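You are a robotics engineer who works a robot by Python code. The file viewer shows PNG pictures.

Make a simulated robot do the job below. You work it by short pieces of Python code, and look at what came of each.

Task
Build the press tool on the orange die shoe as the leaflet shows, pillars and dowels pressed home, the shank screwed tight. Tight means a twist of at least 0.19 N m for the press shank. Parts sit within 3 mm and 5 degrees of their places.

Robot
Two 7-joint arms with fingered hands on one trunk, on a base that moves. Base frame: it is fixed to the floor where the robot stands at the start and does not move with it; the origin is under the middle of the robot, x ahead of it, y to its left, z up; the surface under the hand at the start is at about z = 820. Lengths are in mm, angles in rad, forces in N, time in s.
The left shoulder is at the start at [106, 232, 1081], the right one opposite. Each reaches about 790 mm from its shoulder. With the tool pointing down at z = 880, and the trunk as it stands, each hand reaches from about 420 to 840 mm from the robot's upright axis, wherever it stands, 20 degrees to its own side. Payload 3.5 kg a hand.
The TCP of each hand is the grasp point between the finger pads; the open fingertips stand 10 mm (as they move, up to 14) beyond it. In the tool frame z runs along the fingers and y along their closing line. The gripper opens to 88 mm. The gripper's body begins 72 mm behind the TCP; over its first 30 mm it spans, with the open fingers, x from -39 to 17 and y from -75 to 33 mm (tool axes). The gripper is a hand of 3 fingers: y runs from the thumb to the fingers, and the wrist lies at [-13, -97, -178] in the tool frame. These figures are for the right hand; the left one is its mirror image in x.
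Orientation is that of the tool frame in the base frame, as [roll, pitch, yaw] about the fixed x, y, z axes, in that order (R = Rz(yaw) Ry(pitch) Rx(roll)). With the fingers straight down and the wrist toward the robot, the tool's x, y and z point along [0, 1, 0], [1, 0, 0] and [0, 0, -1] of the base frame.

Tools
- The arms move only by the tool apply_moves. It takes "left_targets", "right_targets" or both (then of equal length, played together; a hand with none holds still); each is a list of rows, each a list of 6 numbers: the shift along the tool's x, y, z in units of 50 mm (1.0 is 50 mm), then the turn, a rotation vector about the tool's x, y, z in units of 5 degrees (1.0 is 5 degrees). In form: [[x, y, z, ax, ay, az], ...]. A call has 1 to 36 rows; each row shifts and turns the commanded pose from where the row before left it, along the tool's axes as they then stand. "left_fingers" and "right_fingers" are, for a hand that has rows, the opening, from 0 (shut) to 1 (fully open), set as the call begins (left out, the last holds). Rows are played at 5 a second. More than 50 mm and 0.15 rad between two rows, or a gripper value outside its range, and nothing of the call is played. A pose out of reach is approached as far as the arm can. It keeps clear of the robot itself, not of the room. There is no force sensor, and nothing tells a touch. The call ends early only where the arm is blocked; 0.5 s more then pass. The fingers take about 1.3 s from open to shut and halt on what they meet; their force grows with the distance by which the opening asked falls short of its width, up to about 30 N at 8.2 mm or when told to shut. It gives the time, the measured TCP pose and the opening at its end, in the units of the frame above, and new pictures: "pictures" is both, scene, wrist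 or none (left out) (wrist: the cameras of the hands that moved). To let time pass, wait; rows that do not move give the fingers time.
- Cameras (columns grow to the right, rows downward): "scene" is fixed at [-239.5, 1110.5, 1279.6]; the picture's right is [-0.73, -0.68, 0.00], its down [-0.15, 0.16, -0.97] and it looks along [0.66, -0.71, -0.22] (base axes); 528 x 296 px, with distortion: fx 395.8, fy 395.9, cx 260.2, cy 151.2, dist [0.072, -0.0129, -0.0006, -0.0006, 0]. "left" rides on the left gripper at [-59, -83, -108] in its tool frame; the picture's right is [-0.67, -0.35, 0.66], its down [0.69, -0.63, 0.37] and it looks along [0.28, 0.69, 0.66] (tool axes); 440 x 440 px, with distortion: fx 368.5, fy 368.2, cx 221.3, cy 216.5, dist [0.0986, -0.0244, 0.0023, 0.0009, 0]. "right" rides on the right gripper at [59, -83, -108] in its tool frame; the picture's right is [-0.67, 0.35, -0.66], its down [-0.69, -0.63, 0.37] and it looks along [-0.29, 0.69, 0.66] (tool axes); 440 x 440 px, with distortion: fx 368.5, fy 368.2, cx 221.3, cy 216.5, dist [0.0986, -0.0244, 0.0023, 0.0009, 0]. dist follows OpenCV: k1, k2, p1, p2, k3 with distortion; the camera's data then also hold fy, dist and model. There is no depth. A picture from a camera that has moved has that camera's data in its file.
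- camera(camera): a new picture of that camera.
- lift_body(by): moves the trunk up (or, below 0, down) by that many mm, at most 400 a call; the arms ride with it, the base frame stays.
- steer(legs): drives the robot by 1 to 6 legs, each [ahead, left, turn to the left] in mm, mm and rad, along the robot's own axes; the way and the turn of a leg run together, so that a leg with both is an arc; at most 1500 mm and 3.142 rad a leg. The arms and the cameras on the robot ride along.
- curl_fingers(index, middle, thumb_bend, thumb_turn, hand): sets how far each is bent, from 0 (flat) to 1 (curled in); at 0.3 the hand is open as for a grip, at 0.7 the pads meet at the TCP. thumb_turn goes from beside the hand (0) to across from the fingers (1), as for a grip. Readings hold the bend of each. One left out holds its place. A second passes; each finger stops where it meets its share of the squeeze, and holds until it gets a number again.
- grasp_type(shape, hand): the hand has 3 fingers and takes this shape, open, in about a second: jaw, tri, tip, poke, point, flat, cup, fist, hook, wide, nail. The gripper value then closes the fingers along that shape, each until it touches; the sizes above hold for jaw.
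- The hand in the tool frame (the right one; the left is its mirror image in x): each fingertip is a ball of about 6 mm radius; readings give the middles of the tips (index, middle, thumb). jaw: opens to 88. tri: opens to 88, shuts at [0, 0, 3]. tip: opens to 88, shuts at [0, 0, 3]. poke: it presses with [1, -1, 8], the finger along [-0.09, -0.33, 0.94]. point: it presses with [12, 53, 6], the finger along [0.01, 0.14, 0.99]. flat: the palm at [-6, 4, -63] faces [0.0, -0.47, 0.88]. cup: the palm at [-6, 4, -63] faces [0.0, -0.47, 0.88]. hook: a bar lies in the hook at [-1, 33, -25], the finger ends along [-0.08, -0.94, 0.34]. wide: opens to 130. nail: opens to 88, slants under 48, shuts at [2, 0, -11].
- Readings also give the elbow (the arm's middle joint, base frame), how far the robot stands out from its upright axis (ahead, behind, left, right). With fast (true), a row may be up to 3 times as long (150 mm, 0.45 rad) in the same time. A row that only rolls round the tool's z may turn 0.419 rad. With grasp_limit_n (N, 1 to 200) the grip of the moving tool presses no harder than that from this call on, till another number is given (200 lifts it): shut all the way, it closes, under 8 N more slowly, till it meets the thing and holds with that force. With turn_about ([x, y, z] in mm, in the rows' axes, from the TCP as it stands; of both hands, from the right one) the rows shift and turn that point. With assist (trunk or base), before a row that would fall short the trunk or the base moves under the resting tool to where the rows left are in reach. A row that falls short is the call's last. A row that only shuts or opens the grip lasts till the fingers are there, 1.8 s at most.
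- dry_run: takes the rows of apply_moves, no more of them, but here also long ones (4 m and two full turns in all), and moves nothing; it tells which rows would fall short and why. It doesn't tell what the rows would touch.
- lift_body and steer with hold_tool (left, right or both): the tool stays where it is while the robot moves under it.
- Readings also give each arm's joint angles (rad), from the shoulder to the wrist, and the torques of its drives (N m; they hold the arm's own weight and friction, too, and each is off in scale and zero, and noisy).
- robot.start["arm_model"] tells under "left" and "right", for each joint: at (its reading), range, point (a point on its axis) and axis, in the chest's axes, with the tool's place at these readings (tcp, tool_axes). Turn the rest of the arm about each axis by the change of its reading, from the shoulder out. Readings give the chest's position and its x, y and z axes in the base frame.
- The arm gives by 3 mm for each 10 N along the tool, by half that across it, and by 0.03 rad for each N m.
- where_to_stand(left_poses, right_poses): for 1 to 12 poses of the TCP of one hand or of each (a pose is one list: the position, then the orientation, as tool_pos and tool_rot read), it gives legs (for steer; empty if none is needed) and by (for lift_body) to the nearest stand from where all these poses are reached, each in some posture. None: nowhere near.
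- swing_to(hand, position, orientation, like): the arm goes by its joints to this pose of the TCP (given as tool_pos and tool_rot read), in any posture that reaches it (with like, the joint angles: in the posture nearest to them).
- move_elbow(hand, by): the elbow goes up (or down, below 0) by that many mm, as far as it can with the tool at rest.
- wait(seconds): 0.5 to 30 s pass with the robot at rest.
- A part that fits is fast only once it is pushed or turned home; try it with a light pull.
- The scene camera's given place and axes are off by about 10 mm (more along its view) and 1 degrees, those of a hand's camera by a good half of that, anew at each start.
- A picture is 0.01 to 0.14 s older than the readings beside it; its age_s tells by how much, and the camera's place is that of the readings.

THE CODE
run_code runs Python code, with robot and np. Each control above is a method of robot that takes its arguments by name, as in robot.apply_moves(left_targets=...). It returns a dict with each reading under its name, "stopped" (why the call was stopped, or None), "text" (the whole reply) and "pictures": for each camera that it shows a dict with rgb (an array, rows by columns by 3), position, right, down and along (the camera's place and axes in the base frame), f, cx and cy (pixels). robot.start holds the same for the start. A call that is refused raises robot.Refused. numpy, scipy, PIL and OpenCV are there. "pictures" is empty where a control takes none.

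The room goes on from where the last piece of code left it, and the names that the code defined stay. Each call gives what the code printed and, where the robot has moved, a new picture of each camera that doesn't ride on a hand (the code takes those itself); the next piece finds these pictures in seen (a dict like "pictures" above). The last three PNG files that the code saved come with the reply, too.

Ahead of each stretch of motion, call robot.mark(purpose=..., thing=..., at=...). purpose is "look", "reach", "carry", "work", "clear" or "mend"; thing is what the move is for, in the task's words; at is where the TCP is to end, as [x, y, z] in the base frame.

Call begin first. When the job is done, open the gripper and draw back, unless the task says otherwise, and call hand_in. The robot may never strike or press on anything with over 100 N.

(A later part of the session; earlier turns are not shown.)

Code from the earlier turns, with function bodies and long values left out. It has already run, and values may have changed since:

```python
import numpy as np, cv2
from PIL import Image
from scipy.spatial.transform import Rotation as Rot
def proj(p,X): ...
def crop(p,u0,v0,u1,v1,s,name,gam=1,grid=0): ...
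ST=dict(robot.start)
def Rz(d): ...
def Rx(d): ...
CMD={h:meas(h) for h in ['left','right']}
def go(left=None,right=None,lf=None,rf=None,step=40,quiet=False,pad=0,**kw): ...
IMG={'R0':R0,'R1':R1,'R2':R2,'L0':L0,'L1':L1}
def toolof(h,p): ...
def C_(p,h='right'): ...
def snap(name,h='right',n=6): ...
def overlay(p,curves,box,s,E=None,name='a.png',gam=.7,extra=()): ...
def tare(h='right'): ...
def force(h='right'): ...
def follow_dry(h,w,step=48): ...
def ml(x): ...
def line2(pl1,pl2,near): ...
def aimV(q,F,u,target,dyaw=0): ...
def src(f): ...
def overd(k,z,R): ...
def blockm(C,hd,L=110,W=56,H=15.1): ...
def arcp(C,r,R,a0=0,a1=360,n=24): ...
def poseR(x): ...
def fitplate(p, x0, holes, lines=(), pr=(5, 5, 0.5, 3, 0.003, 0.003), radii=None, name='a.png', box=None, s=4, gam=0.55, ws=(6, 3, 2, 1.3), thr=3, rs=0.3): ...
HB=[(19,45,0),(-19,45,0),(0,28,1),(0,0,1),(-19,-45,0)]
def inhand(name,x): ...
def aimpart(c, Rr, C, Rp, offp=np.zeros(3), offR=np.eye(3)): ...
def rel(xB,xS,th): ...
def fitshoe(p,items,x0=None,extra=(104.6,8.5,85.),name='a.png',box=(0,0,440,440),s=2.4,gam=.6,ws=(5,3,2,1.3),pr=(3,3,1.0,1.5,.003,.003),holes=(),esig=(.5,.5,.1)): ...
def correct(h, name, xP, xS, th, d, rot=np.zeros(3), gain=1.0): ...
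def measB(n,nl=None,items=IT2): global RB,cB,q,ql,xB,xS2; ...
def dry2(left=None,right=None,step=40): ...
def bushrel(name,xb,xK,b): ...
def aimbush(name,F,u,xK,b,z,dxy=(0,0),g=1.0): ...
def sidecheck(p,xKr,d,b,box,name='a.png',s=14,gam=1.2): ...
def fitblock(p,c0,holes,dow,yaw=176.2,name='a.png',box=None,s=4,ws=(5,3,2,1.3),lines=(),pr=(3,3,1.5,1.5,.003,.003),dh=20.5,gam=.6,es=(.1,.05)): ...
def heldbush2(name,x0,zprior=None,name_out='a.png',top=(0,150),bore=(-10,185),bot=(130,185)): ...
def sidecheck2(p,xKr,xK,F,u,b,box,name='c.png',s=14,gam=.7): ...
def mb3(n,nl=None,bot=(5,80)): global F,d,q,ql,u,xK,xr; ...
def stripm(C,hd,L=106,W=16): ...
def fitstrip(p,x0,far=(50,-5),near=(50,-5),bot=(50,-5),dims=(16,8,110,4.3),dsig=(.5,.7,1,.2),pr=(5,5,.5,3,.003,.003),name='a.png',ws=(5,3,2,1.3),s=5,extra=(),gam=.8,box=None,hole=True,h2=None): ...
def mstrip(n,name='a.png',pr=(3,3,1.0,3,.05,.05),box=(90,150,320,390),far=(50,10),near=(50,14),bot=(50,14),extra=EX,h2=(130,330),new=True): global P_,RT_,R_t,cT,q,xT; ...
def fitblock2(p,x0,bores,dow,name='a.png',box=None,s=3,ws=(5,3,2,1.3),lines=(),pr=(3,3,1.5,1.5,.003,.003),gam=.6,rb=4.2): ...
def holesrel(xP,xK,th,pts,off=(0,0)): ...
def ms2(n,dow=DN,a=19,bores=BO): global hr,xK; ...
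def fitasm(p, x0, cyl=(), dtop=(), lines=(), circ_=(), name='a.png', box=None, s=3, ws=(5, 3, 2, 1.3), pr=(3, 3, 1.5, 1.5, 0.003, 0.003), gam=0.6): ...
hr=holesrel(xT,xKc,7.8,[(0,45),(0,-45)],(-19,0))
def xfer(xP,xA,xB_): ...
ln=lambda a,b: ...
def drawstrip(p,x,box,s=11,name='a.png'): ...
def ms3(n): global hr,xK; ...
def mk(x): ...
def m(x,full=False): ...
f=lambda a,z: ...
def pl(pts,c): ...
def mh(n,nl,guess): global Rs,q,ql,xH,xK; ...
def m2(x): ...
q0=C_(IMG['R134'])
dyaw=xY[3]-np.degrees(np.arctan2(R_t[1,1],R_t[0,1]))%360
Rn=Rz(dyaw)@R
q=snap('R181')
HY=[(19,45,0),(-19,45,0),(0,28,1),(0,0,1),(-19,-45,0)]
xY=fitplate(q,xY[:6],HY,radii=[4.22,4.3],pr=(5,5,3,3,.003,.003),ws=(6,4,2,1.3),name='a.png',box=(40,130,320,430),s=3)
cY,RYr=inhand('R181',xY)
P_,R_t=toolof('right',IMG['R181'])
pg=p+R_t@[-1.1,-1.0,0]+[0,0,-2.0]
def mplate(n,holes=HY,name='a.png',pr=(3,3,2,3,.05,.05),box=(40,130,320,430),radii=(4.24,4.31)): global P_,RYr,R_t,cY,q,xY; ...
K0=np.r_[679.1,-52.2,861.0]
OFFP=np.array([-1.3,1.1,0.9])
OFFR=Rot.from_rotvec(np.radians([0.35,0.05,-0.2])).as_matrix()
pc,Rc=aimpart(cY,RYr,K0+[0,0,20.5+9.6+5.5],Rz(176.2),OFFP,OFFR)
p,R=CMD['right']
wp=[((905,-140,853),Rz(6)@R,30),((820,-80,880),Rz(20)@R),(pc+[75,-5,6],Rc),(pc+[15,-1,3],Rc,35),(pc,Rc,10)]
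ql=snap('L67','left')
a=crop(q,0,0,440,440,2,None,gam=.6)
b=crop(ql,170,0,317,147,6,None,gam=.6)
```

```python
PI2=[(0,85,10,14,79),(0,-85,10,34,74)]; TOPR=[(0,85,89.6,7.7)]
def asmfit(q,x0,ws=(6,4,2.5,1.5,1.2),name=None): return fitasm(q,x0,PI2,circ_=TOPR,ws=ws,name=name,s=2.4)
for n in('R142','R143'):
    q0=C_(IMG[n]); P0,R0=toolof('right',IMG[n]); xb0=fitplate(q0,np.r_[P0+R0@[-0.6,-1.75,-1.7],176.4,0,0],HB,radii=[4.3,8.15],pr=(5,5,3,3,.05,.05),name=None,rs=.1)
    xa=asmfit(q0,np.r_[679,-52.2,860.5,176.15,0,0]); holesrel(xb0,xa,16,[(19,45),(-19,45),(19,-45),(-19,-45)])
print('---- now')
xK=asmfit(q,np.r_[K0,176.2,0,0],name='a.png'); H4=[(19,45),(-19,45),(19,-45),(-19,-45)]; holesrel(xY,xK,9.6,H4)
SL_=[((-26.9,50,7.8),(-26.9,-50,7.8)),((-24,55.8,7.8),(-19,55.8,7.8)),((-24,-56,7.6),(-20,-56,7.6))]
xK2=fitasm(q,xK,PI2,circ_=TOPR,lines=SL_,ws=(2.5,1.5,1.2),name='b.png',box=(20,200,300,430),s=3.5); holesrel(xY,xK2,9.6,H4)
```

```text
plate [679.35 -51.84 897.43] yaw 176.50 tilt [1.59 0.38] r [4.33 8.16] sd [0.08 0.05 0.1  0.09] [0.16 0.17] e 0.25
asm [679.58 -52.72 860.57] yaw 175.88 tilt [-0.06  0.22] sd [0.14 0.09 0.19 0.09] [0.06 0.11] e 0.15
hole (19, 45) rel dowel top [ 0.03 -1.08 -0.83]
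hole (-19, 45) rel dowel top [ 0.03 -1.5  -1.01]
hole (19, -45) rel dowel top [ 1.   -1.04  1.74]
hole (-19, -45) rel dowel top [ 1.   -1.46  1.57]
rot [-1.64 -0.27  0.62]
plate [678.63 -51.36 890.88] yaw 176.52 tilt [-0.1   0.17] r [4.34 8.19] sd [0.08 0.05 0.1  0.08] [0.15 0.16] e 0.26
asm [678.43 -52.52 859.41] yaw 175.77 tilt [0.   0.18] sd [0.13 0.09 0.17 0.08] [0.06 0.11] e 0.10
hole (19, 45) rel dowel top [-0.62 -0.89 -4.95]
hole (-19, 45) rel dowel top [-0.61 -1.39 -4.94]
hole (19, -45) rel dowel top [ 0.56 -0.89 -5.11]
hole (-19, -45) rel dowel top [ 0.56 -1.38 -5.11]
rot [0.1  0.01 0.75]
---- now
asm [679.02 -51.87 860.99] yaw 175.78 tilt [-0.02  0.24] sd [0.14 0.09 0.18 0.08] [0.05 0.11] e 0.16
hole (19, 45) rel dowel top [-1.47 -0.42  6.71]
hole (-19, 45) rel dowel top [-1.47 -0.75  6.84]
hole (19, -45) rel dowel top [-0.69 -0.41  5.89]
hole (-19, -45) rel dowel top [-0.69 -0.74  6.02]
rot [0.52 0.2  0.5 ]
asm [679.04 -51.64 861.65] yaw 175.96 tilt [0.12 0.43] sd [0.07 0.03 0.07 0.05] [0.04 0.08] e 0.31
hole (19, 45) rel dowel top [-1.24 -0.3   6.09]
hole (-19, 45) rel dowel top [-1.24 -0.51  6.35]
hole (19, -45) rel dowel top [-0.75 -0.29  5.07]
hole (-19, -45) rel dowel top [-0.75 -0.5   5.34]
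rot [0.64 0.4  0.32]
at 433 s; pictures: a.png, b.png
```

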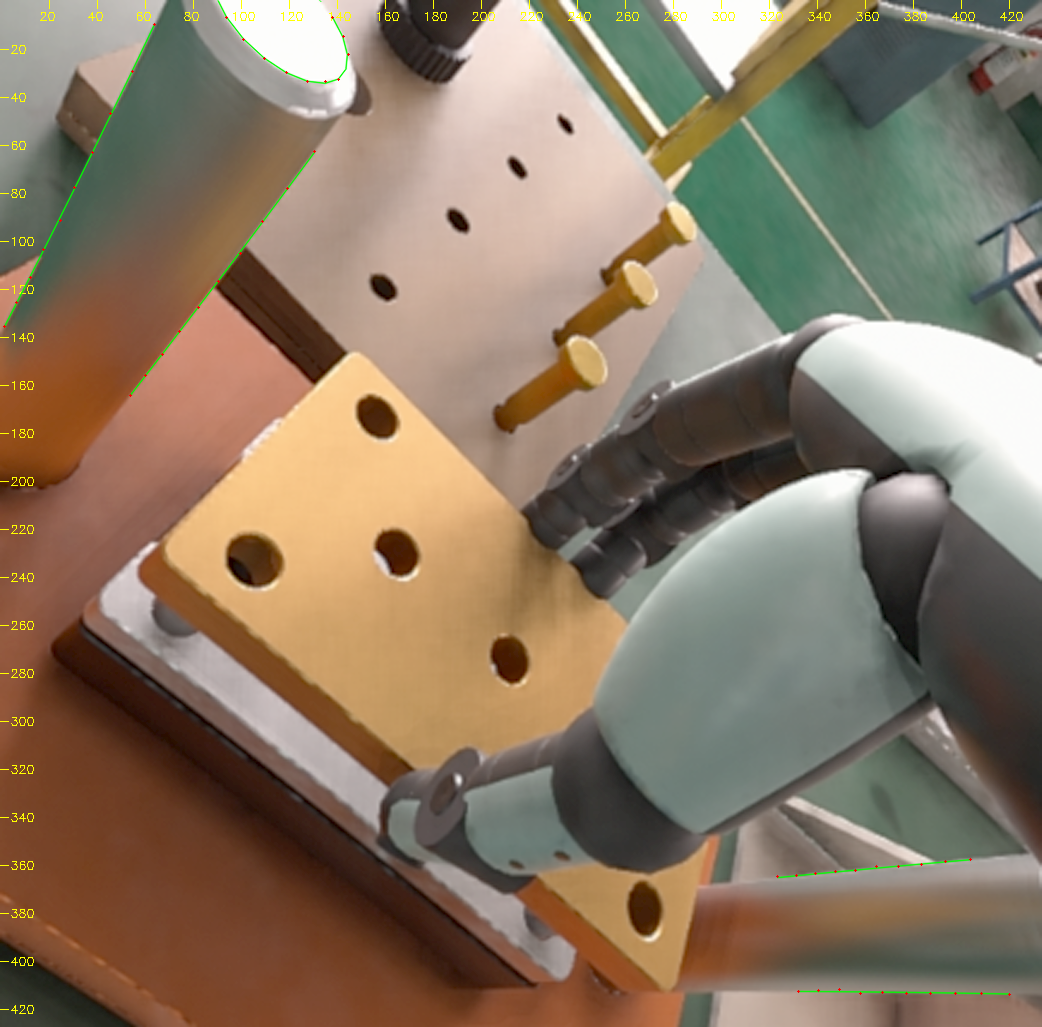

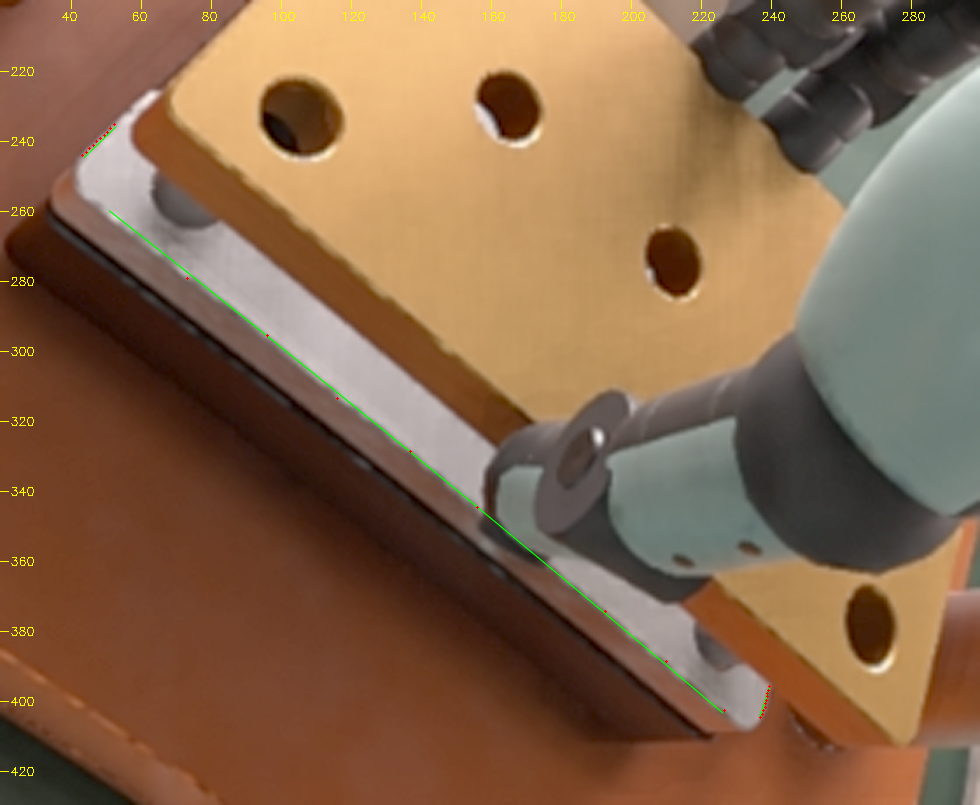

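```python
pn,Rn=correct('right','R184',xY,xK,9.6,(0.05,-0.95,20.5+2.6),rot=(0.1,0.0,0.62))
go(right=[(pn,Rn,1.5)]); force()
def mp2(n,nl=None):
    global xK,hr,ql
    mplate(n,name='b.png'); xK=asmfit(q,xK); hr=holesrel(xY,xK,9.6,H4); print('centre',hr.mean(0),ST['right_fingertips'])
    if nl:
        ql=snap(nl,'left'); crop(ql,205,20,295,120,9,'a.png',gam=.7)
mp2('R185','L68')
```

```text
right t 433.9 pos [680.2 -53.1 894.2] err [0.38 0.95 1.41] deg [ 0.28 -0.16 -0.  ] w 45.7 q [ 1.96  0.73 -1.67  1.4  -2.21  1.16 -2.27]
["right joints allow a turn about the tool's z of: [1.396, -0.524]"]
force on thing ~ [-0.8 -0.5 -0.8] dtau [-0.51 -0.08  0.03  0.11 -0.01 -0.11  0.02]
R185 tool [679.86 -52.7  894.17] err [0.04 1.35 1.38] [ 0.42 -0.15  0.  ] tips [[6.1, 30.8, 4.4], [-9.9, 30.4, 2.5], [0.1, -32.5, 3.1]]
plate [679.35 -51.75 892.86] yaw 176.70 tilt [ 0.25 -0.06] r [4.33 4.34] sd [0.08 0.05 0.1  0.08] [0.15 0.16] e 0.23
in tool [-0.91  0.57  1.32] rel [-0.26  0.05 -0.04]
asm [678.77 -52.1  860.78] yaw 175.68 tilt [0.   0.35] sd [0.14 0.08 0.18 0.08] [0.06 0.11] e 0.11
hole (19, 45) rel dowel top [-1.24 -0.09  1.64]
hole (-19, 45) rel dowel top [-1.23 -0.77  1.89]
hole (19, -45) rel dowel top [ 0.37 -0.07  2.07]
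hole (-19, -45) rel dowel top [ 0.38 -0.75  2.32]
rot [-0.28  0.39  1.02]
centre [-0.43 -0.42  1.98] [[6.1, 30.8, 4.4], [-9.9, 30.4, 2.5], [0.1, -32.5, 3.1]]
L68 tool [ 676.92 -310.81  899.53] err [-3.08 -0.81 -0.47] [0.07 0.09 0.03] tips [[-5.3, 16.9, 3.8], [9.8, 16.2, 2.1], [-0.7, -18.2, 2.4]]
at 434 s; pictures: scene, b.png, a.png
```

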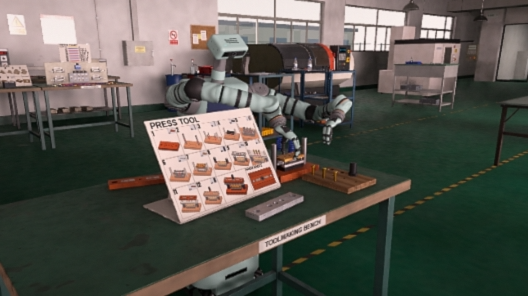

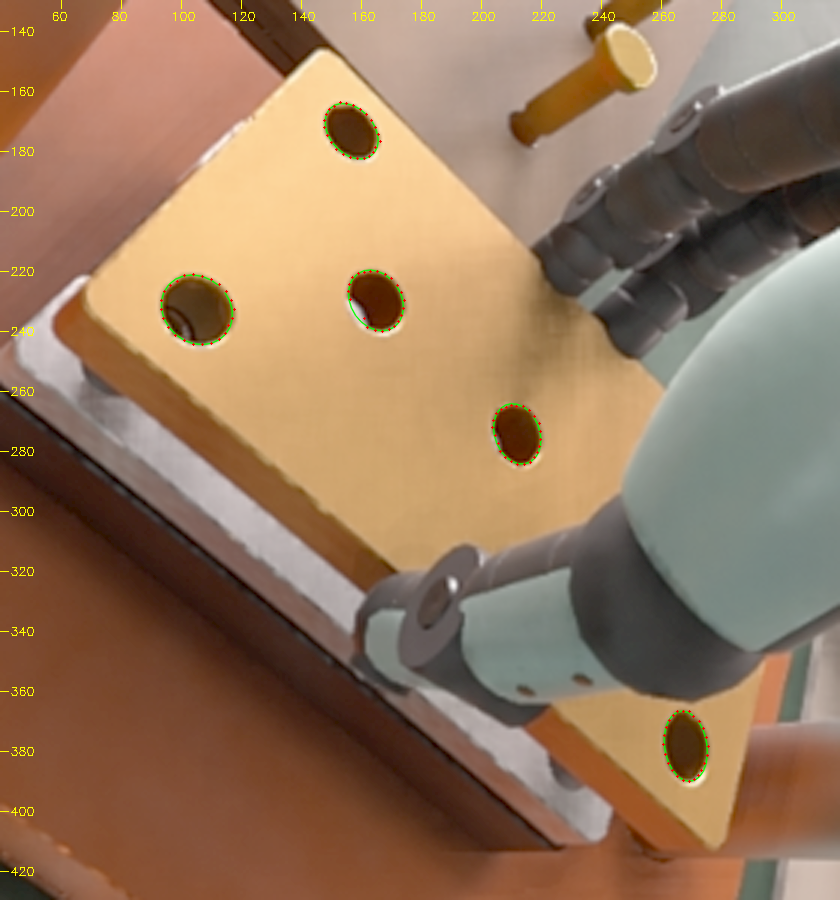

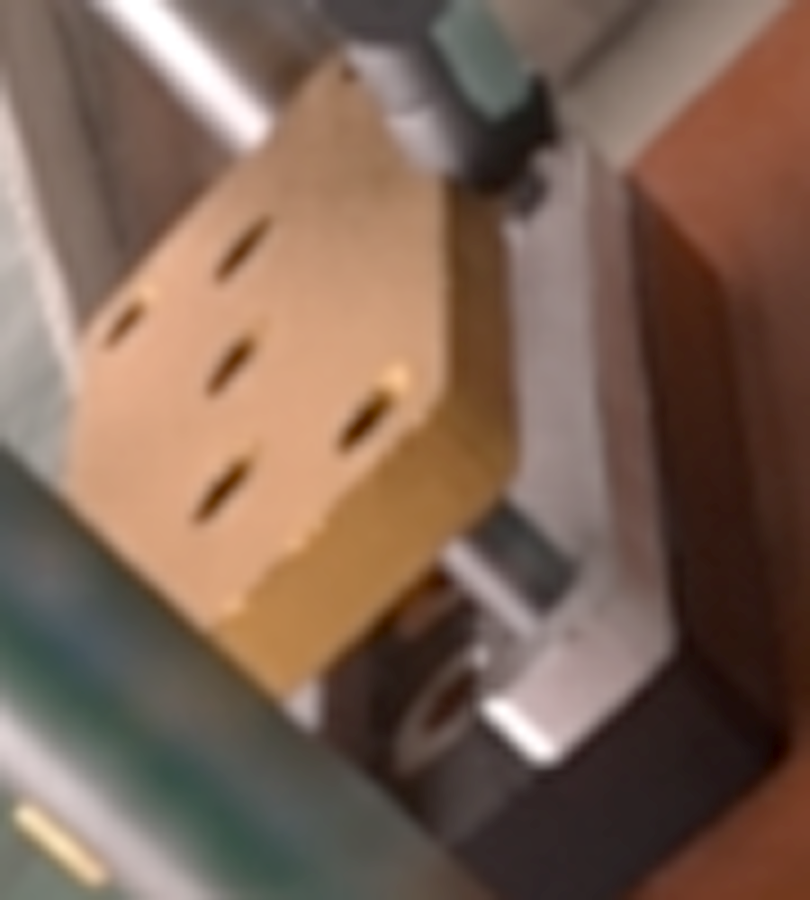

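```python
p,R=CMD['right']; Rs=poseR(xK); tare()
Rn=Rz(-0.3)@R
go(right=[(p+Rs@[0.5,-0.55,-0.4],Rn,1),(p+Rs@[0.55,-0.6,-2.6],Rn,1.1)]); force()
mp2('R186','L69')
```

```text
right t 435.0 pos [678.5 -53.2 892. ] err [-0.8   0.21  1.81] deg [ 0.33 -0.28 -0.27] w 45.8 q [ 1.96  0.72 -1.67  1.39 -2.21  1.16 -2.26]
["right joints allow a turn about the tool's z of: [1.396, -0.524]"]
force on thing ~ [-0.4  0.8 -3. ] dtau [-1.97 -0.19 -1.06  0.02  0.03  0.29 -0.02]
R186 tool [679.4  -52.31 891.98] err [0.11 1.1  1.79] [ 0.42 -0.3  -0.12] tips [[5.2, 30.8, 3.6], [-9.2, 31.1, 3.7], [0.1, -32.5, 3.1]]
plate [678.75 -50.94 890.62] yaw 175.72 tilt [0.23 0.2 ] r [4.32 4.35] sd [0.09 0.05 0.1  0.09] [0.15 0.17] e 0.23
in tool [-1.32  0.75  1.36] rel [-0.67  0.11  0.53]
asm [678.8  -51.64 860.12] yaw 175.73 tilt [0.03 0.31] sd [0.14 0.08 0.18 0.09] [0.06 0.11] e 0.11
hole (19, 45) rel dowel top [ 0.26 -0.74  0.21]
hole (-19, 45) rel dowel top [ 0.26 -0.73  0.27]
hole (19, -45) rel dowel top [ 0.24 -0.74  0.54]
hole (-19, -45) rel dowel top [ 0.24 -0.73  0.6 ]
rot [-0.21  0.09 -0.01]
centre [ 0.25 -0.73  0.4 ] [[5.2, 30.8, 3.6], [-9.2, 31.1, 3.7], [0.1, -32.5, 3.1]]
L69 tool [ 677.1  -311.01  899.55] err [-2.9  -1.01 -0.45] [0.08 0.1  0.03] tips [[-5.3, 16.9, 3.8], [9.8, 16.2, 2.1], [-0.7, -18.2, 2.4]]
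at 435 s; pictures: scene, b.png, a.png
```

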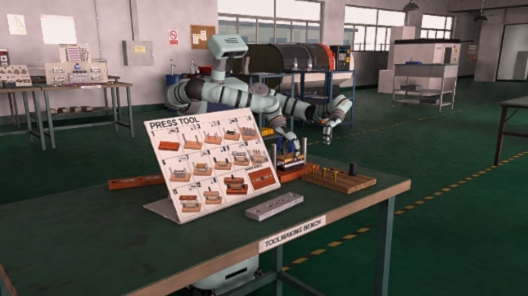

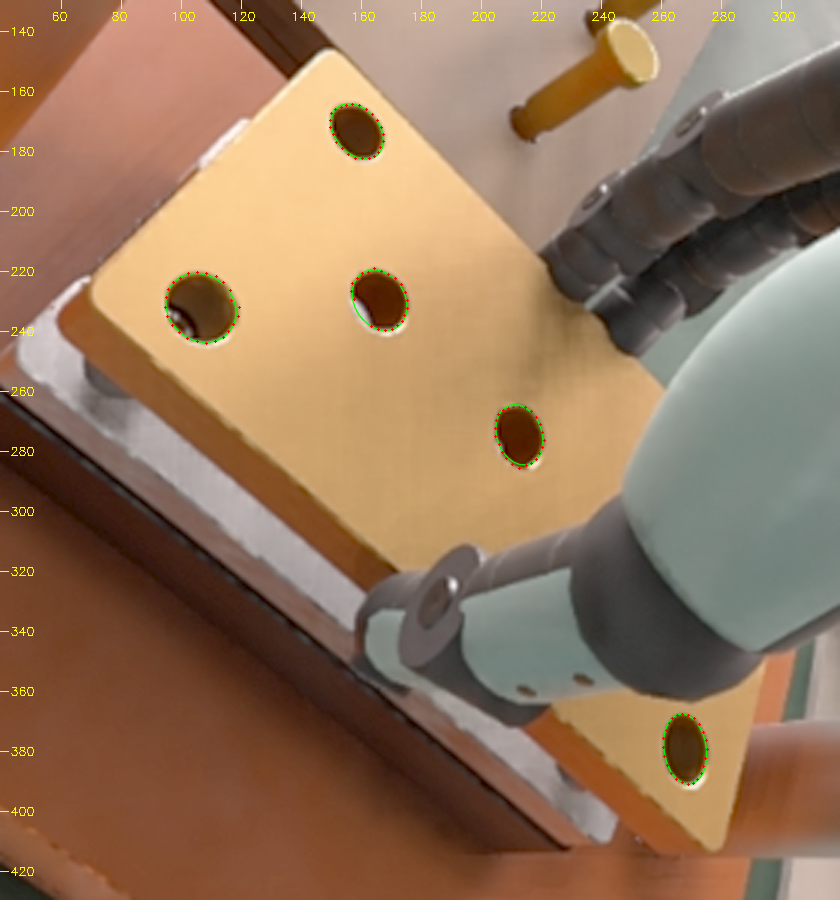

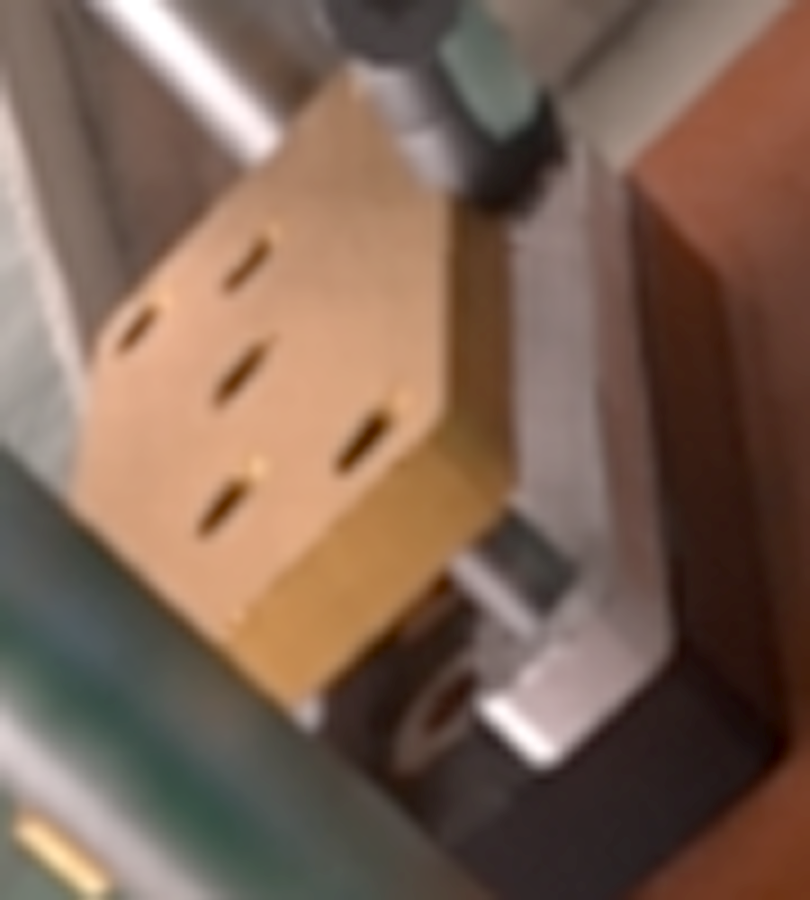

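```python
p,R=CMD['right']
go(right=[(p+Rs@[0,-0.2,0],Rz(0.35)@R,1),(p+Rs@[0,-0.3,-0.4],Rz(0.7)@R,1.1)]); force()
mp2('R187','L70')
```

```text
right t 435.5 pos [678.4 -53.2 890.1] err [-0.92 -0.09  0.31] deg [ 0.01  0.08 -0.34] w 45.8 q [ 1.95  0.73 -1.67  1.4  -2.21  1.15 -2.26]
["right joints allow a turn about the tool's z of: [1.396, -0.524]"]
force on thing ~ [-0.5  0.7 -1.3] dtau [-0.98 -0.11 -0.38 -0.34 -0.09  0.19 -0.07]
R187 tool [678.55 -52.65 890.01] err [-0.76  0.46  0.22] [ 0.13 -0.04 -0.32] tips [[5.2, 30.8, 3.6], [-9.2, 31.1, 3.7], [0.1, -32.5, 3.1]]
plate [678.07 -51.32 888.64] yaw 176.12 tilt [-2.21  0.29] r [4.31 4.33] sd [0.09 0.05 0.1  0.08] [0.14 0.17] e 0.25
in tool [-1.3   0.57  1.37] rel [-0.36  2.24  0.62]
asm [678.22 -52.46 859.93] yaw 175.89 tilt [-0.04  0.32] sd [0.13 0.09 0.17 0.08] [0.06 0.12] e 0.10
hole (19, 45) rel dowel top [ 0.18 -0.68  0.26]
hole (-19, 45) rel dowel top [ 0.18 -0.84  0.37]
hole (19, -45) rel dowel top [ 0.53 -0.62 -3.14]
hole (-19, -45) rel dowel top [ 0.53 -0.77 -3.02]
rot [2.16 0.18 0.23]
centre [ 0.35 -0.73 -1.38] [[5.2, 30.8, 3.6], [-9.2, 31.1, 3.7], [0.1, -32.5, 3.1]]
L70 tool [ 676.84 -310.88  899.34] err [-3.16 -0.88 -0.66] [0.09 0.08 0.03] tips [[-5.3, 16.9, 3.8], [9.8, 16.2, 2.1], [-0.7, -18.2, 2.4]]
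at 435 s; pictures: scene, b.png, a.png
```

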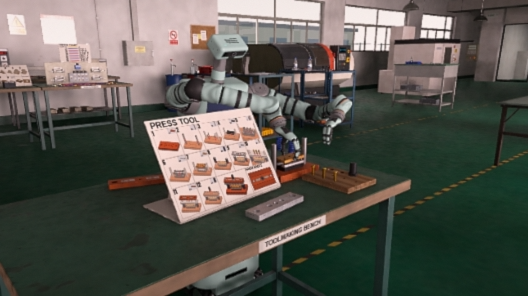

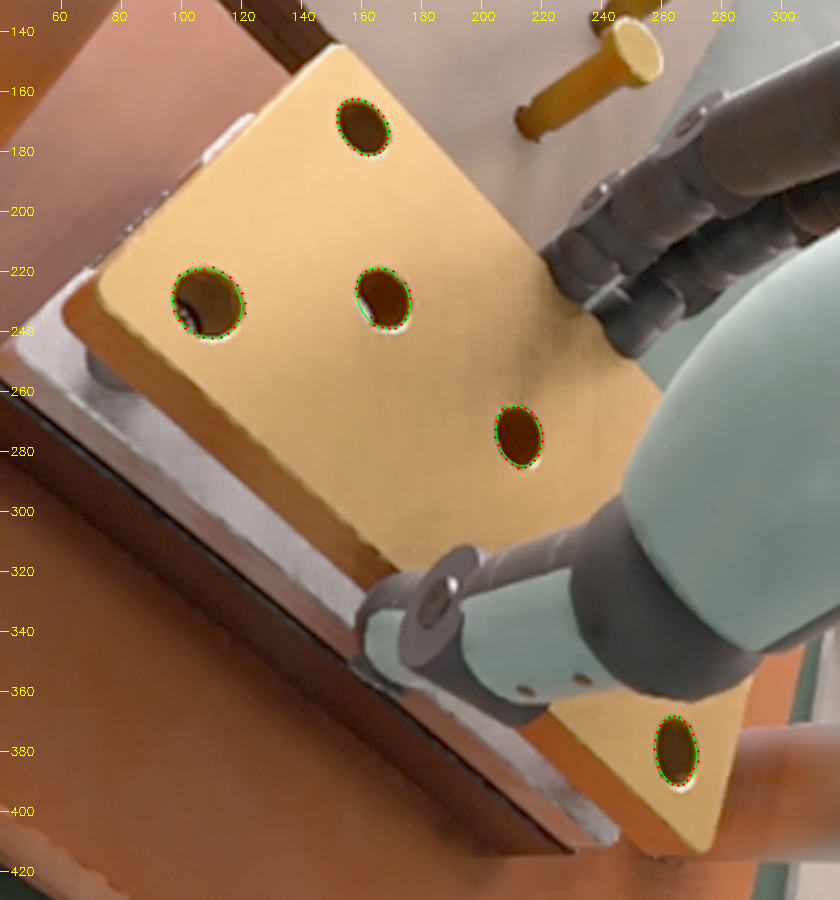

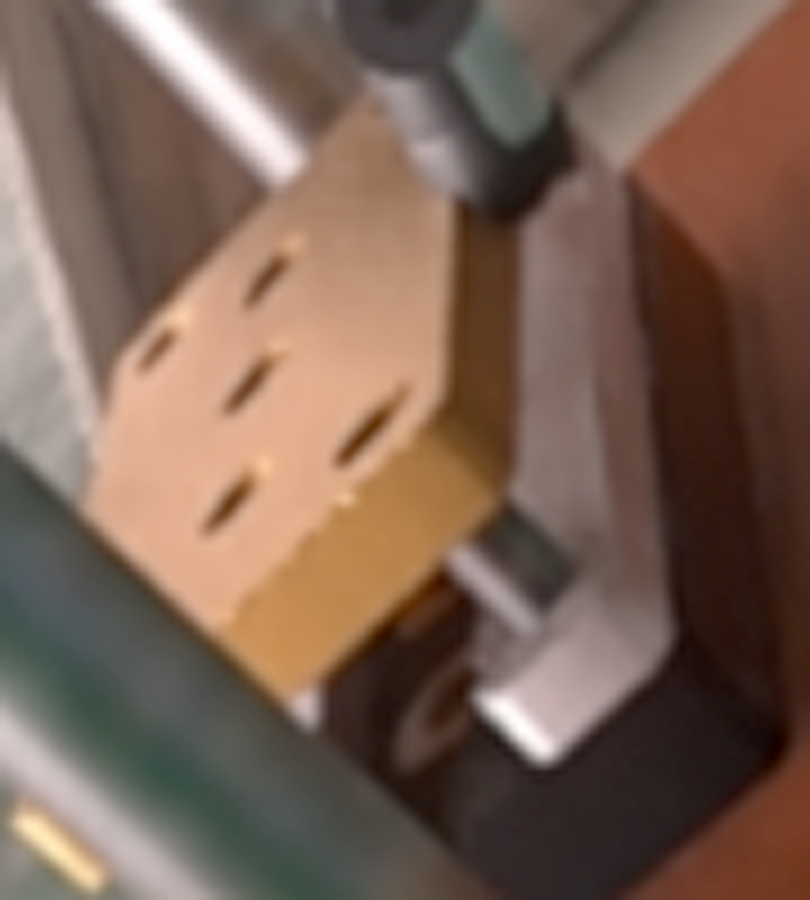

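```python
p,R=CMD['right']
dR=Rs@Rx(-1.0)@Rs.T
go(right=[(p+Rs@[-0.25,0,0],Rz(0.3)@R,1),(p+Rs@[-0.45,-0.1,-0.6],dR@Rz(0.55)@R,1.1)]); force()
mp2('R188','L71')
```

```text
right t 436.1 pos [679.5 -52.1 890.6] err [-0.27  0.94  1.41] deg [ 0.15 -0.   -0.49] w 45.7 q [ 1.96  0.72 -1.68  1.39 -2.21  1.15 -2.28]
["right joints allow a turn about the tool's z of: [1.396, -0.524]"]
force on thing ~ [-1.6  2.3 -1.8] dtau [-0.84  0.77 -1.25 -1.27 -0.17  0.21 -0.16]
R188 tool [679.19 -51.34 890.2 ] err [-0.58  1.71  1.01] [ 0.17 -0.08 -0.33] tips [[4.4, 30.5, 3.5], [-9.2, 31.1, 3.7], [0.6, -31.8, 2.9]]
plate [678.76 -50.54 888.83] yaw 176.19 tilt [-2.11  0.2 ] r [4.31 4.34] sd [0.09 0.05 0.1  0.08] [0.14 0.17] e 0.27
in tool [-0.75  0.48  1.38] rel [-0.35  3.18  1.09]
asm [678.82 -51.69 860.02] yaw 175.78 tilt [0.15 0.31] sd [0.14 0.09 0.17 0.09] [0.06 0.11] e 0.17
hole (19, 45) rel dowel top [-0.05 -0.73  0.4 ]
hole (-19, 45) rel dowel top [-0.05 -1.    0.57]
hole (19, -45) rel dowel top [ 0.58 -0.66 -3.14]
hole (-19, -45) rel dowel top [ 0.58 -0.93 -2.96]
rot [2.25 0.27 0.4 ]
centre [ 0.26 -0.83 -1.28] [[4.4, 30.5, 3.5], [-9.2, 31.1, 3.7], [0.6, -31.8, 2.9]]
L71 tool [ 677.09 -311.4   899.57] err [-2.91 -1.4  -0.43] [0.1  0.1  0.04] tips [[-5.3, 16.9, 3.8], [9.8, 16.2, 2.1], [-0.7, -18.2, 2.4]]
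at 436 s; pictures: scene, b.png, a.png
```

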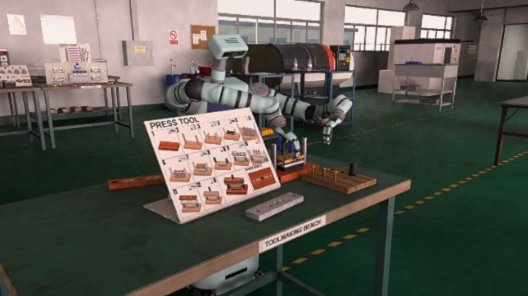

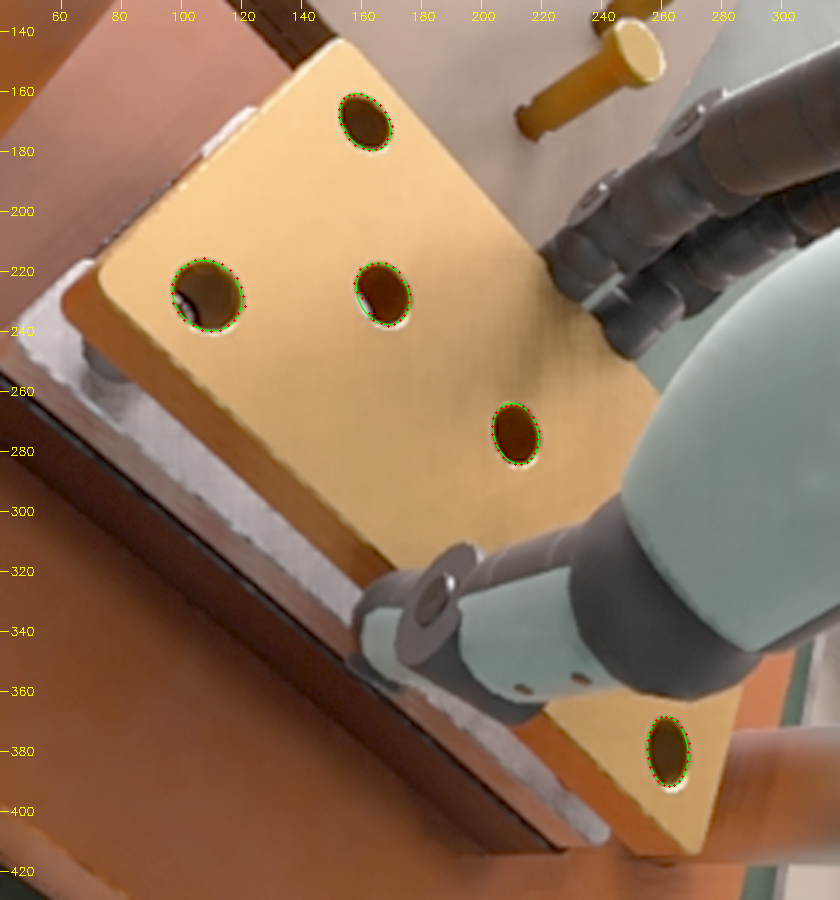

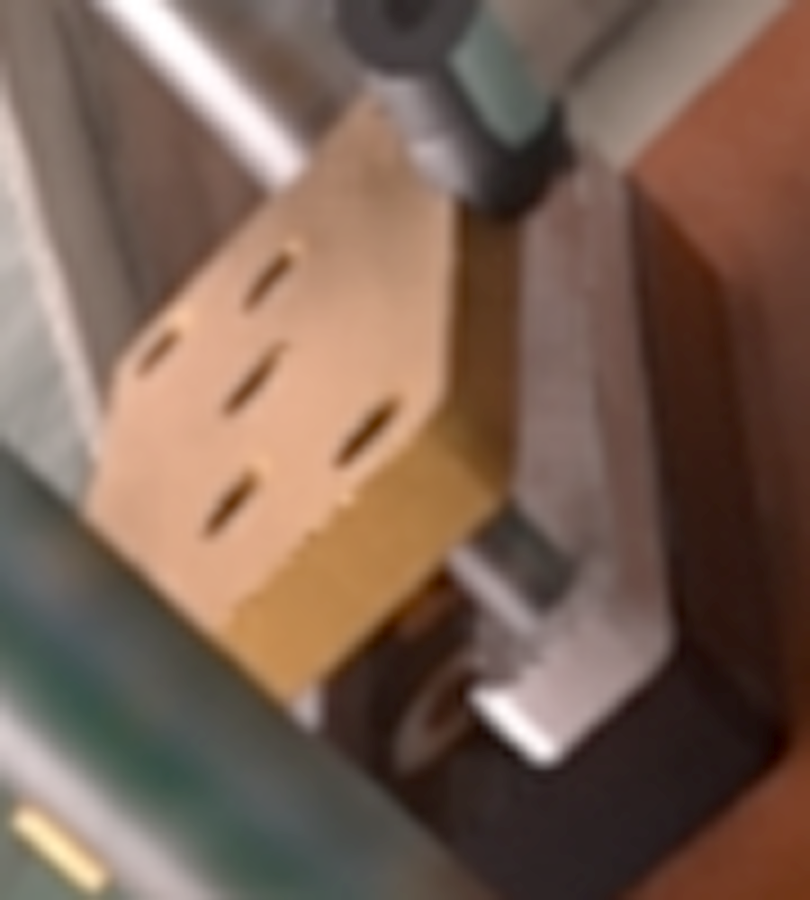

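```python
ims=[]
for n in('R185','R186','R187','R188'):
    p_=C_(IMG[n]); ims.append(crop(p_,88,210,128,250,11,None,gam=.6))
Rp=poseR(xY); Rs=poseR(xK); Hc=xY[:3]+Rp@[-19,45,0]; Hb=Hc-10*Rp[:,2]
a=overlay(q,[arcp(Hc,4.3,Rp),arcp(Hb,4.2,Rp)],(88,210,128,250),22,name=None,extra=[arcp(Hb+[0,0,0.4],3.2,Rs),arcp(Hb-[0,0,.4],4,Rs)],gam=.6)
Image.fromarray(np.hstack([np.vstack([np.hstack(ims[:2]),np.hstack(ims[2:])]),a])).save('a.png')
print(proj(q,[Hb,Hb+Rs[:,0],Hb+Rs[:,1],Hb+Rs[:,2]]))
```

```text
[[ 95.17 236.24]
 [ 96.87 234.45]
 [ 93.1  234.35]
 [ 96.39 235.38]]
at 436 s; pictures: a.png
```

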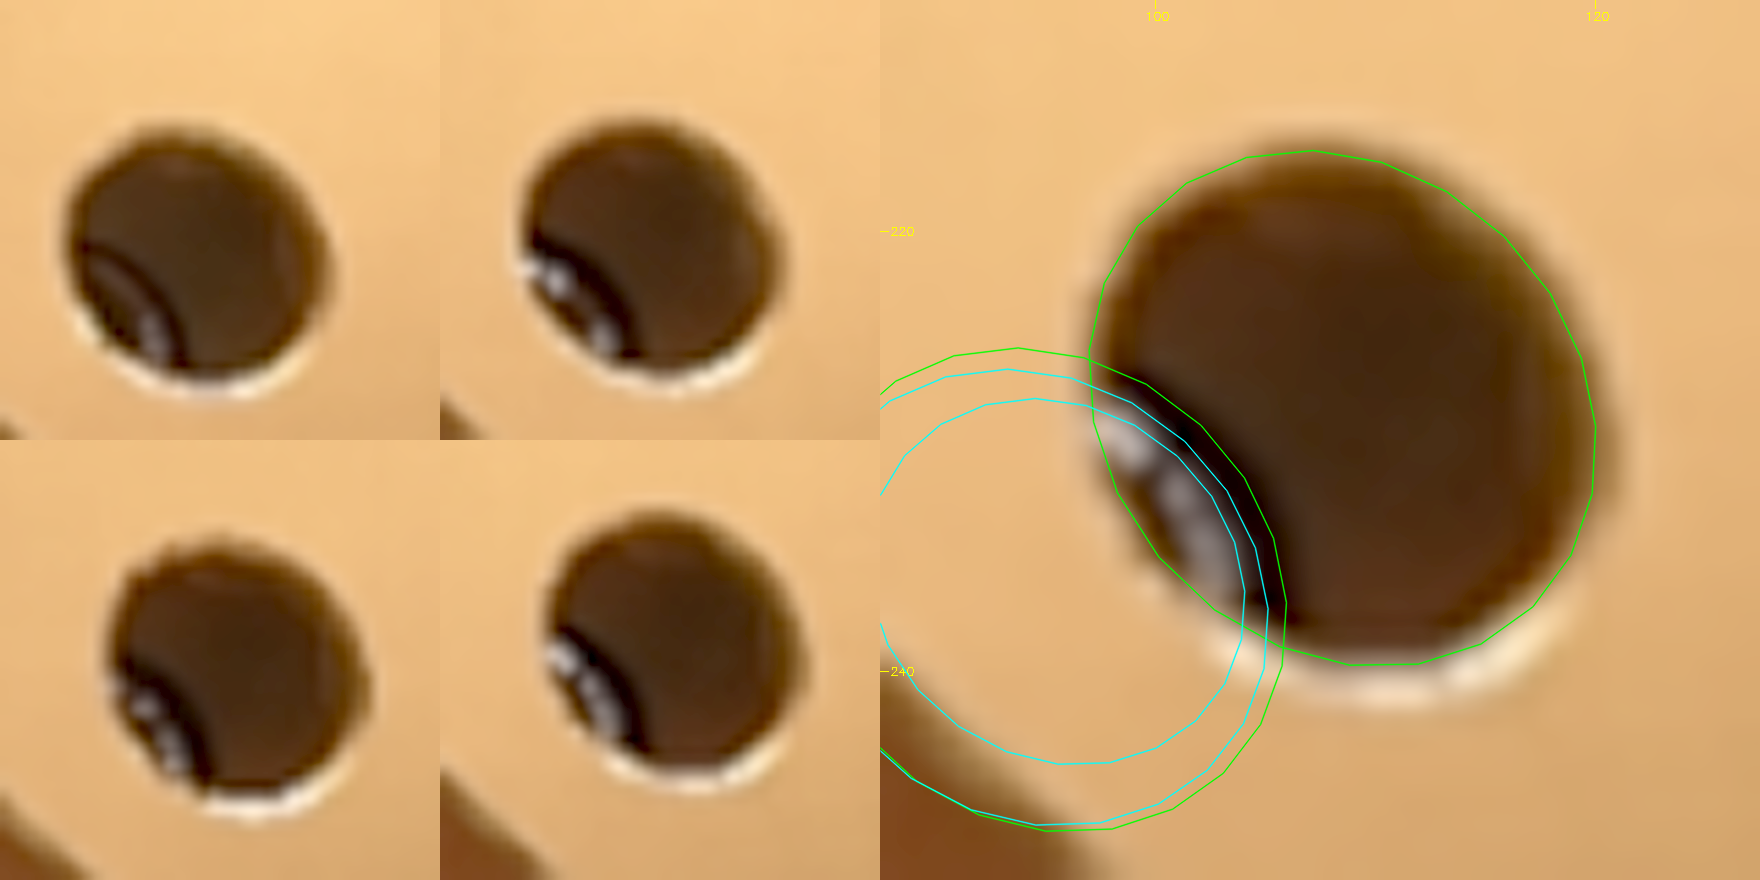

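```python
p,R=CMD['right']
go(right=[(p+Rs@[-0.5,0.5,0],Rz(0.2)@R,1),(p+Rs@[-1.1,0.6,-0.3],Rz(0.45)@R,1.1)]); force()
mp2('R189','L72')
```

```text
right t 436.7 pos [679.  -53.4 890.3] err [-1.82  0.32  1.42] deg [ 0.26 -0.12 -0.54] w 45.6 q [ 1.96  0.72 -1.68  1.4  -2.21  1.15 -2.29]
["right joints allow a turn about the tool's z of: [1.396, -0.524]"]
force on thing ~ [ 1.8  0.1 -1.2] dtau [-0.4  -1.17 -0.67  0.55  0.17  0.36 -0.16]
R189 tool [679.48 -52.67 890.64] err [-1.35  1.05  1.76] [ 0.28 -0.13 -0.4 ] tips [[4.4, 30.5, 3.5], [-9.2, 31.1, 3.7], [0.1, -32.5, 2.4]]
plate [678.84 -51.5  889.25] yaw 176.88 tilt [-2.23  0.02] r [4.32 4.36] sd [0.09 0.06 0.11 0.08] [0.14 0.16] e 0.26
in tool [-1.12  0.69  1.4 ] rel [-0.23  3.4   0.77]
asm [678.4  -52.62 860.65] yaw 175.82 tilt [0.01 0.3 ] sd [0.14 0.09 0.17 0.09] [0.06 0.11] e 0.15
hole (19, 45) rel dowel top [-1.1  -0.47  0.12]
hole (-19, 45) rel dowel top [-1.09 -1.17  0.39]
hole (19, -45) rel dowel top [ 0.53 -0.38 -3.38]
hole (-19, -45) rel dowel top [ 0.54 -1.08 -3.11]
rot [2.23 0.42 1.05]
centre [-0.28 -0.77 -1.49] [[4.4, 30.5, 3.5], [-9.2, 31.1, 3.7], [0.1, -32.5, 2.4]]
L72 tool [ 676.75 -310.78  899.43] err [-3.25 -0.78 -0.57] [0.08 0.08 0.02] tips [[-5.3, 16.9, 3.8], [9.8, 16.2, 2.1], [-0.7, -18.2, 2.4]]
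at 437 s; pictures: scene, b.png, a.png
```

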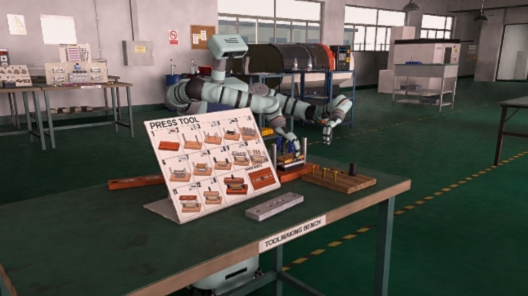

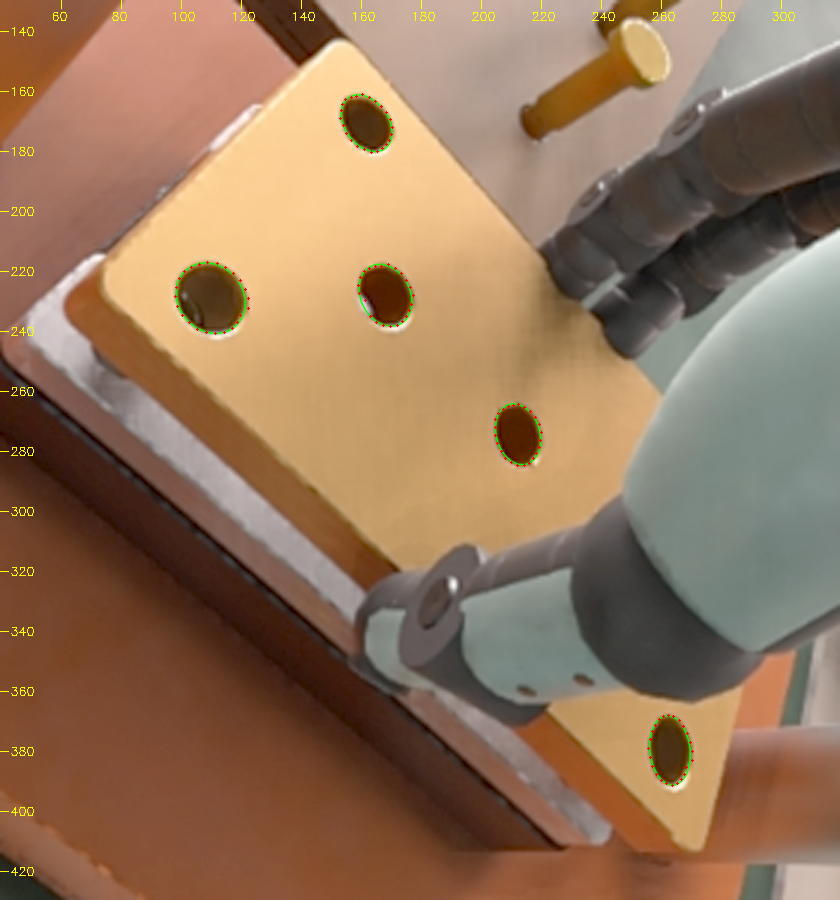

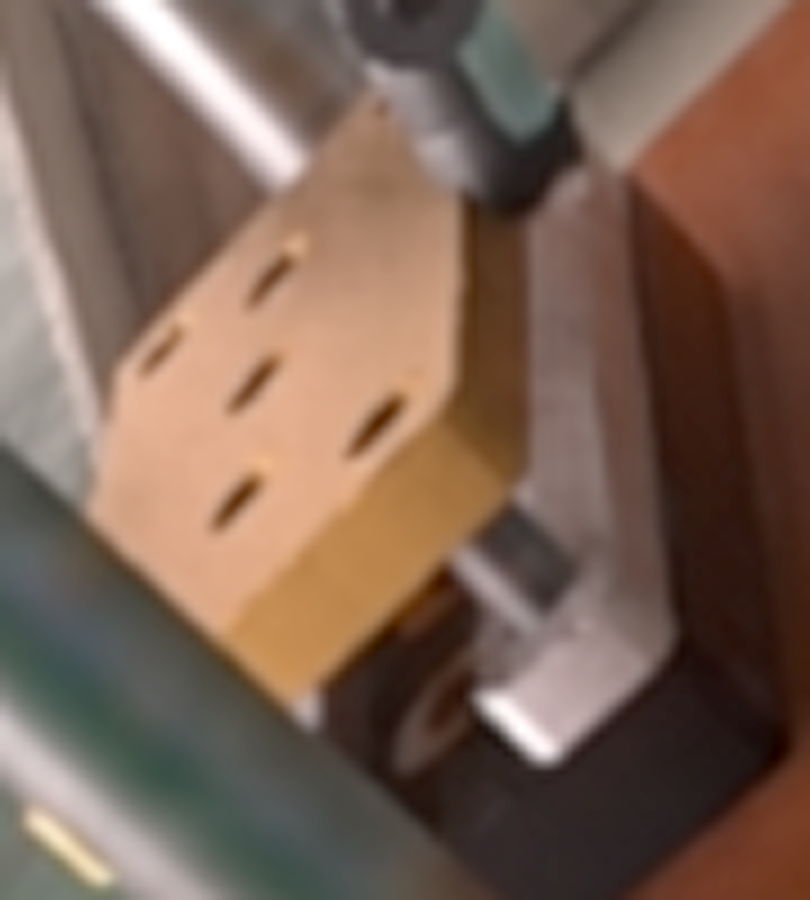

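```python
p,R=CMD['right']
wp=[(p+Rs@[1.25*k,-0.15*k,-1.2*k],Rs@Rx(-2.4*k)@Rs.T@Rz(-0.35*k)@R,2) for k in np.linspace(1/6,1,6)]
go(right=wp); force()
mp2('R190','L73')
```

```text
right t 438.2 pos [677.8 -52.4 888.6] err [-1.78  1.08  0.91] deg [ 0.21 -0.1  -0.35] w 45.5 q [ 1.97  0.69 -1.7   1.37 -2.22  1.18 -2.3 ]
["right joints allow a turn about the tool's z of: [1.396, -0.524]"]
force on thing ~ [-2.9  1.4 -1.6] dtau [-0.1   0.05 -0.96 -1.24 -0.45  0.05 -0.14]
R190 tool [678.89 -53.02 889.11] err [-0.69  0.46  1.42] [ 0.4  -0.2  -0.25] tips [[5.0, 29.6, 3.2], [-9.2, 31.1, 3.7], [0.1, -32.5, 2.4]]
plate [678.8  -51.9  887.88] yaw 176.80 tilt [-1.65 -0.27] r [4.31 4.35] sd [0.09 0.06 0.1  0.08] [0.12 0.15] e 0.26
in tool [-1.03  0.15  1.29] rel [-0.1   5.32  0.62]
asm [678.77 -52.73 860.71] yaw 175.94 tilt [0.01 0.27] sd [0.15 0.08 0.2  0.09] [0.07 0.12] e 0.17
hole (19, 45) rel dowel top [-0.62 -0.29 -1.85]
hole (-19, 45) rel dowel top [-0.62 -0.87 -1.43]
hole (19, -45) rel dowel top [ 0.72 -0.24 -4.41]
hole (-19, -45) rel dowel top [ 0.72 -0.82 -3.98]
rot [1.62 0.65 0.86]
centre [ 0.05 -0.56 -2.92] [[5.0, 29.6, 3.2], [-9.2, 31.1, 3.7], [0.1, -32.5, 2.4]]
L73 tool [ 677.1  -311.19  899.46] err [-2.9  -1.19 -0.54] [0.09 0.1  0.03] tips [[-5.3, 16.9, 3.8], [9.8, 16.2, 2.1], [-0.7, -18.2, 2.4]]
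at 438 s; pictures: scene, b.png, a.png
```

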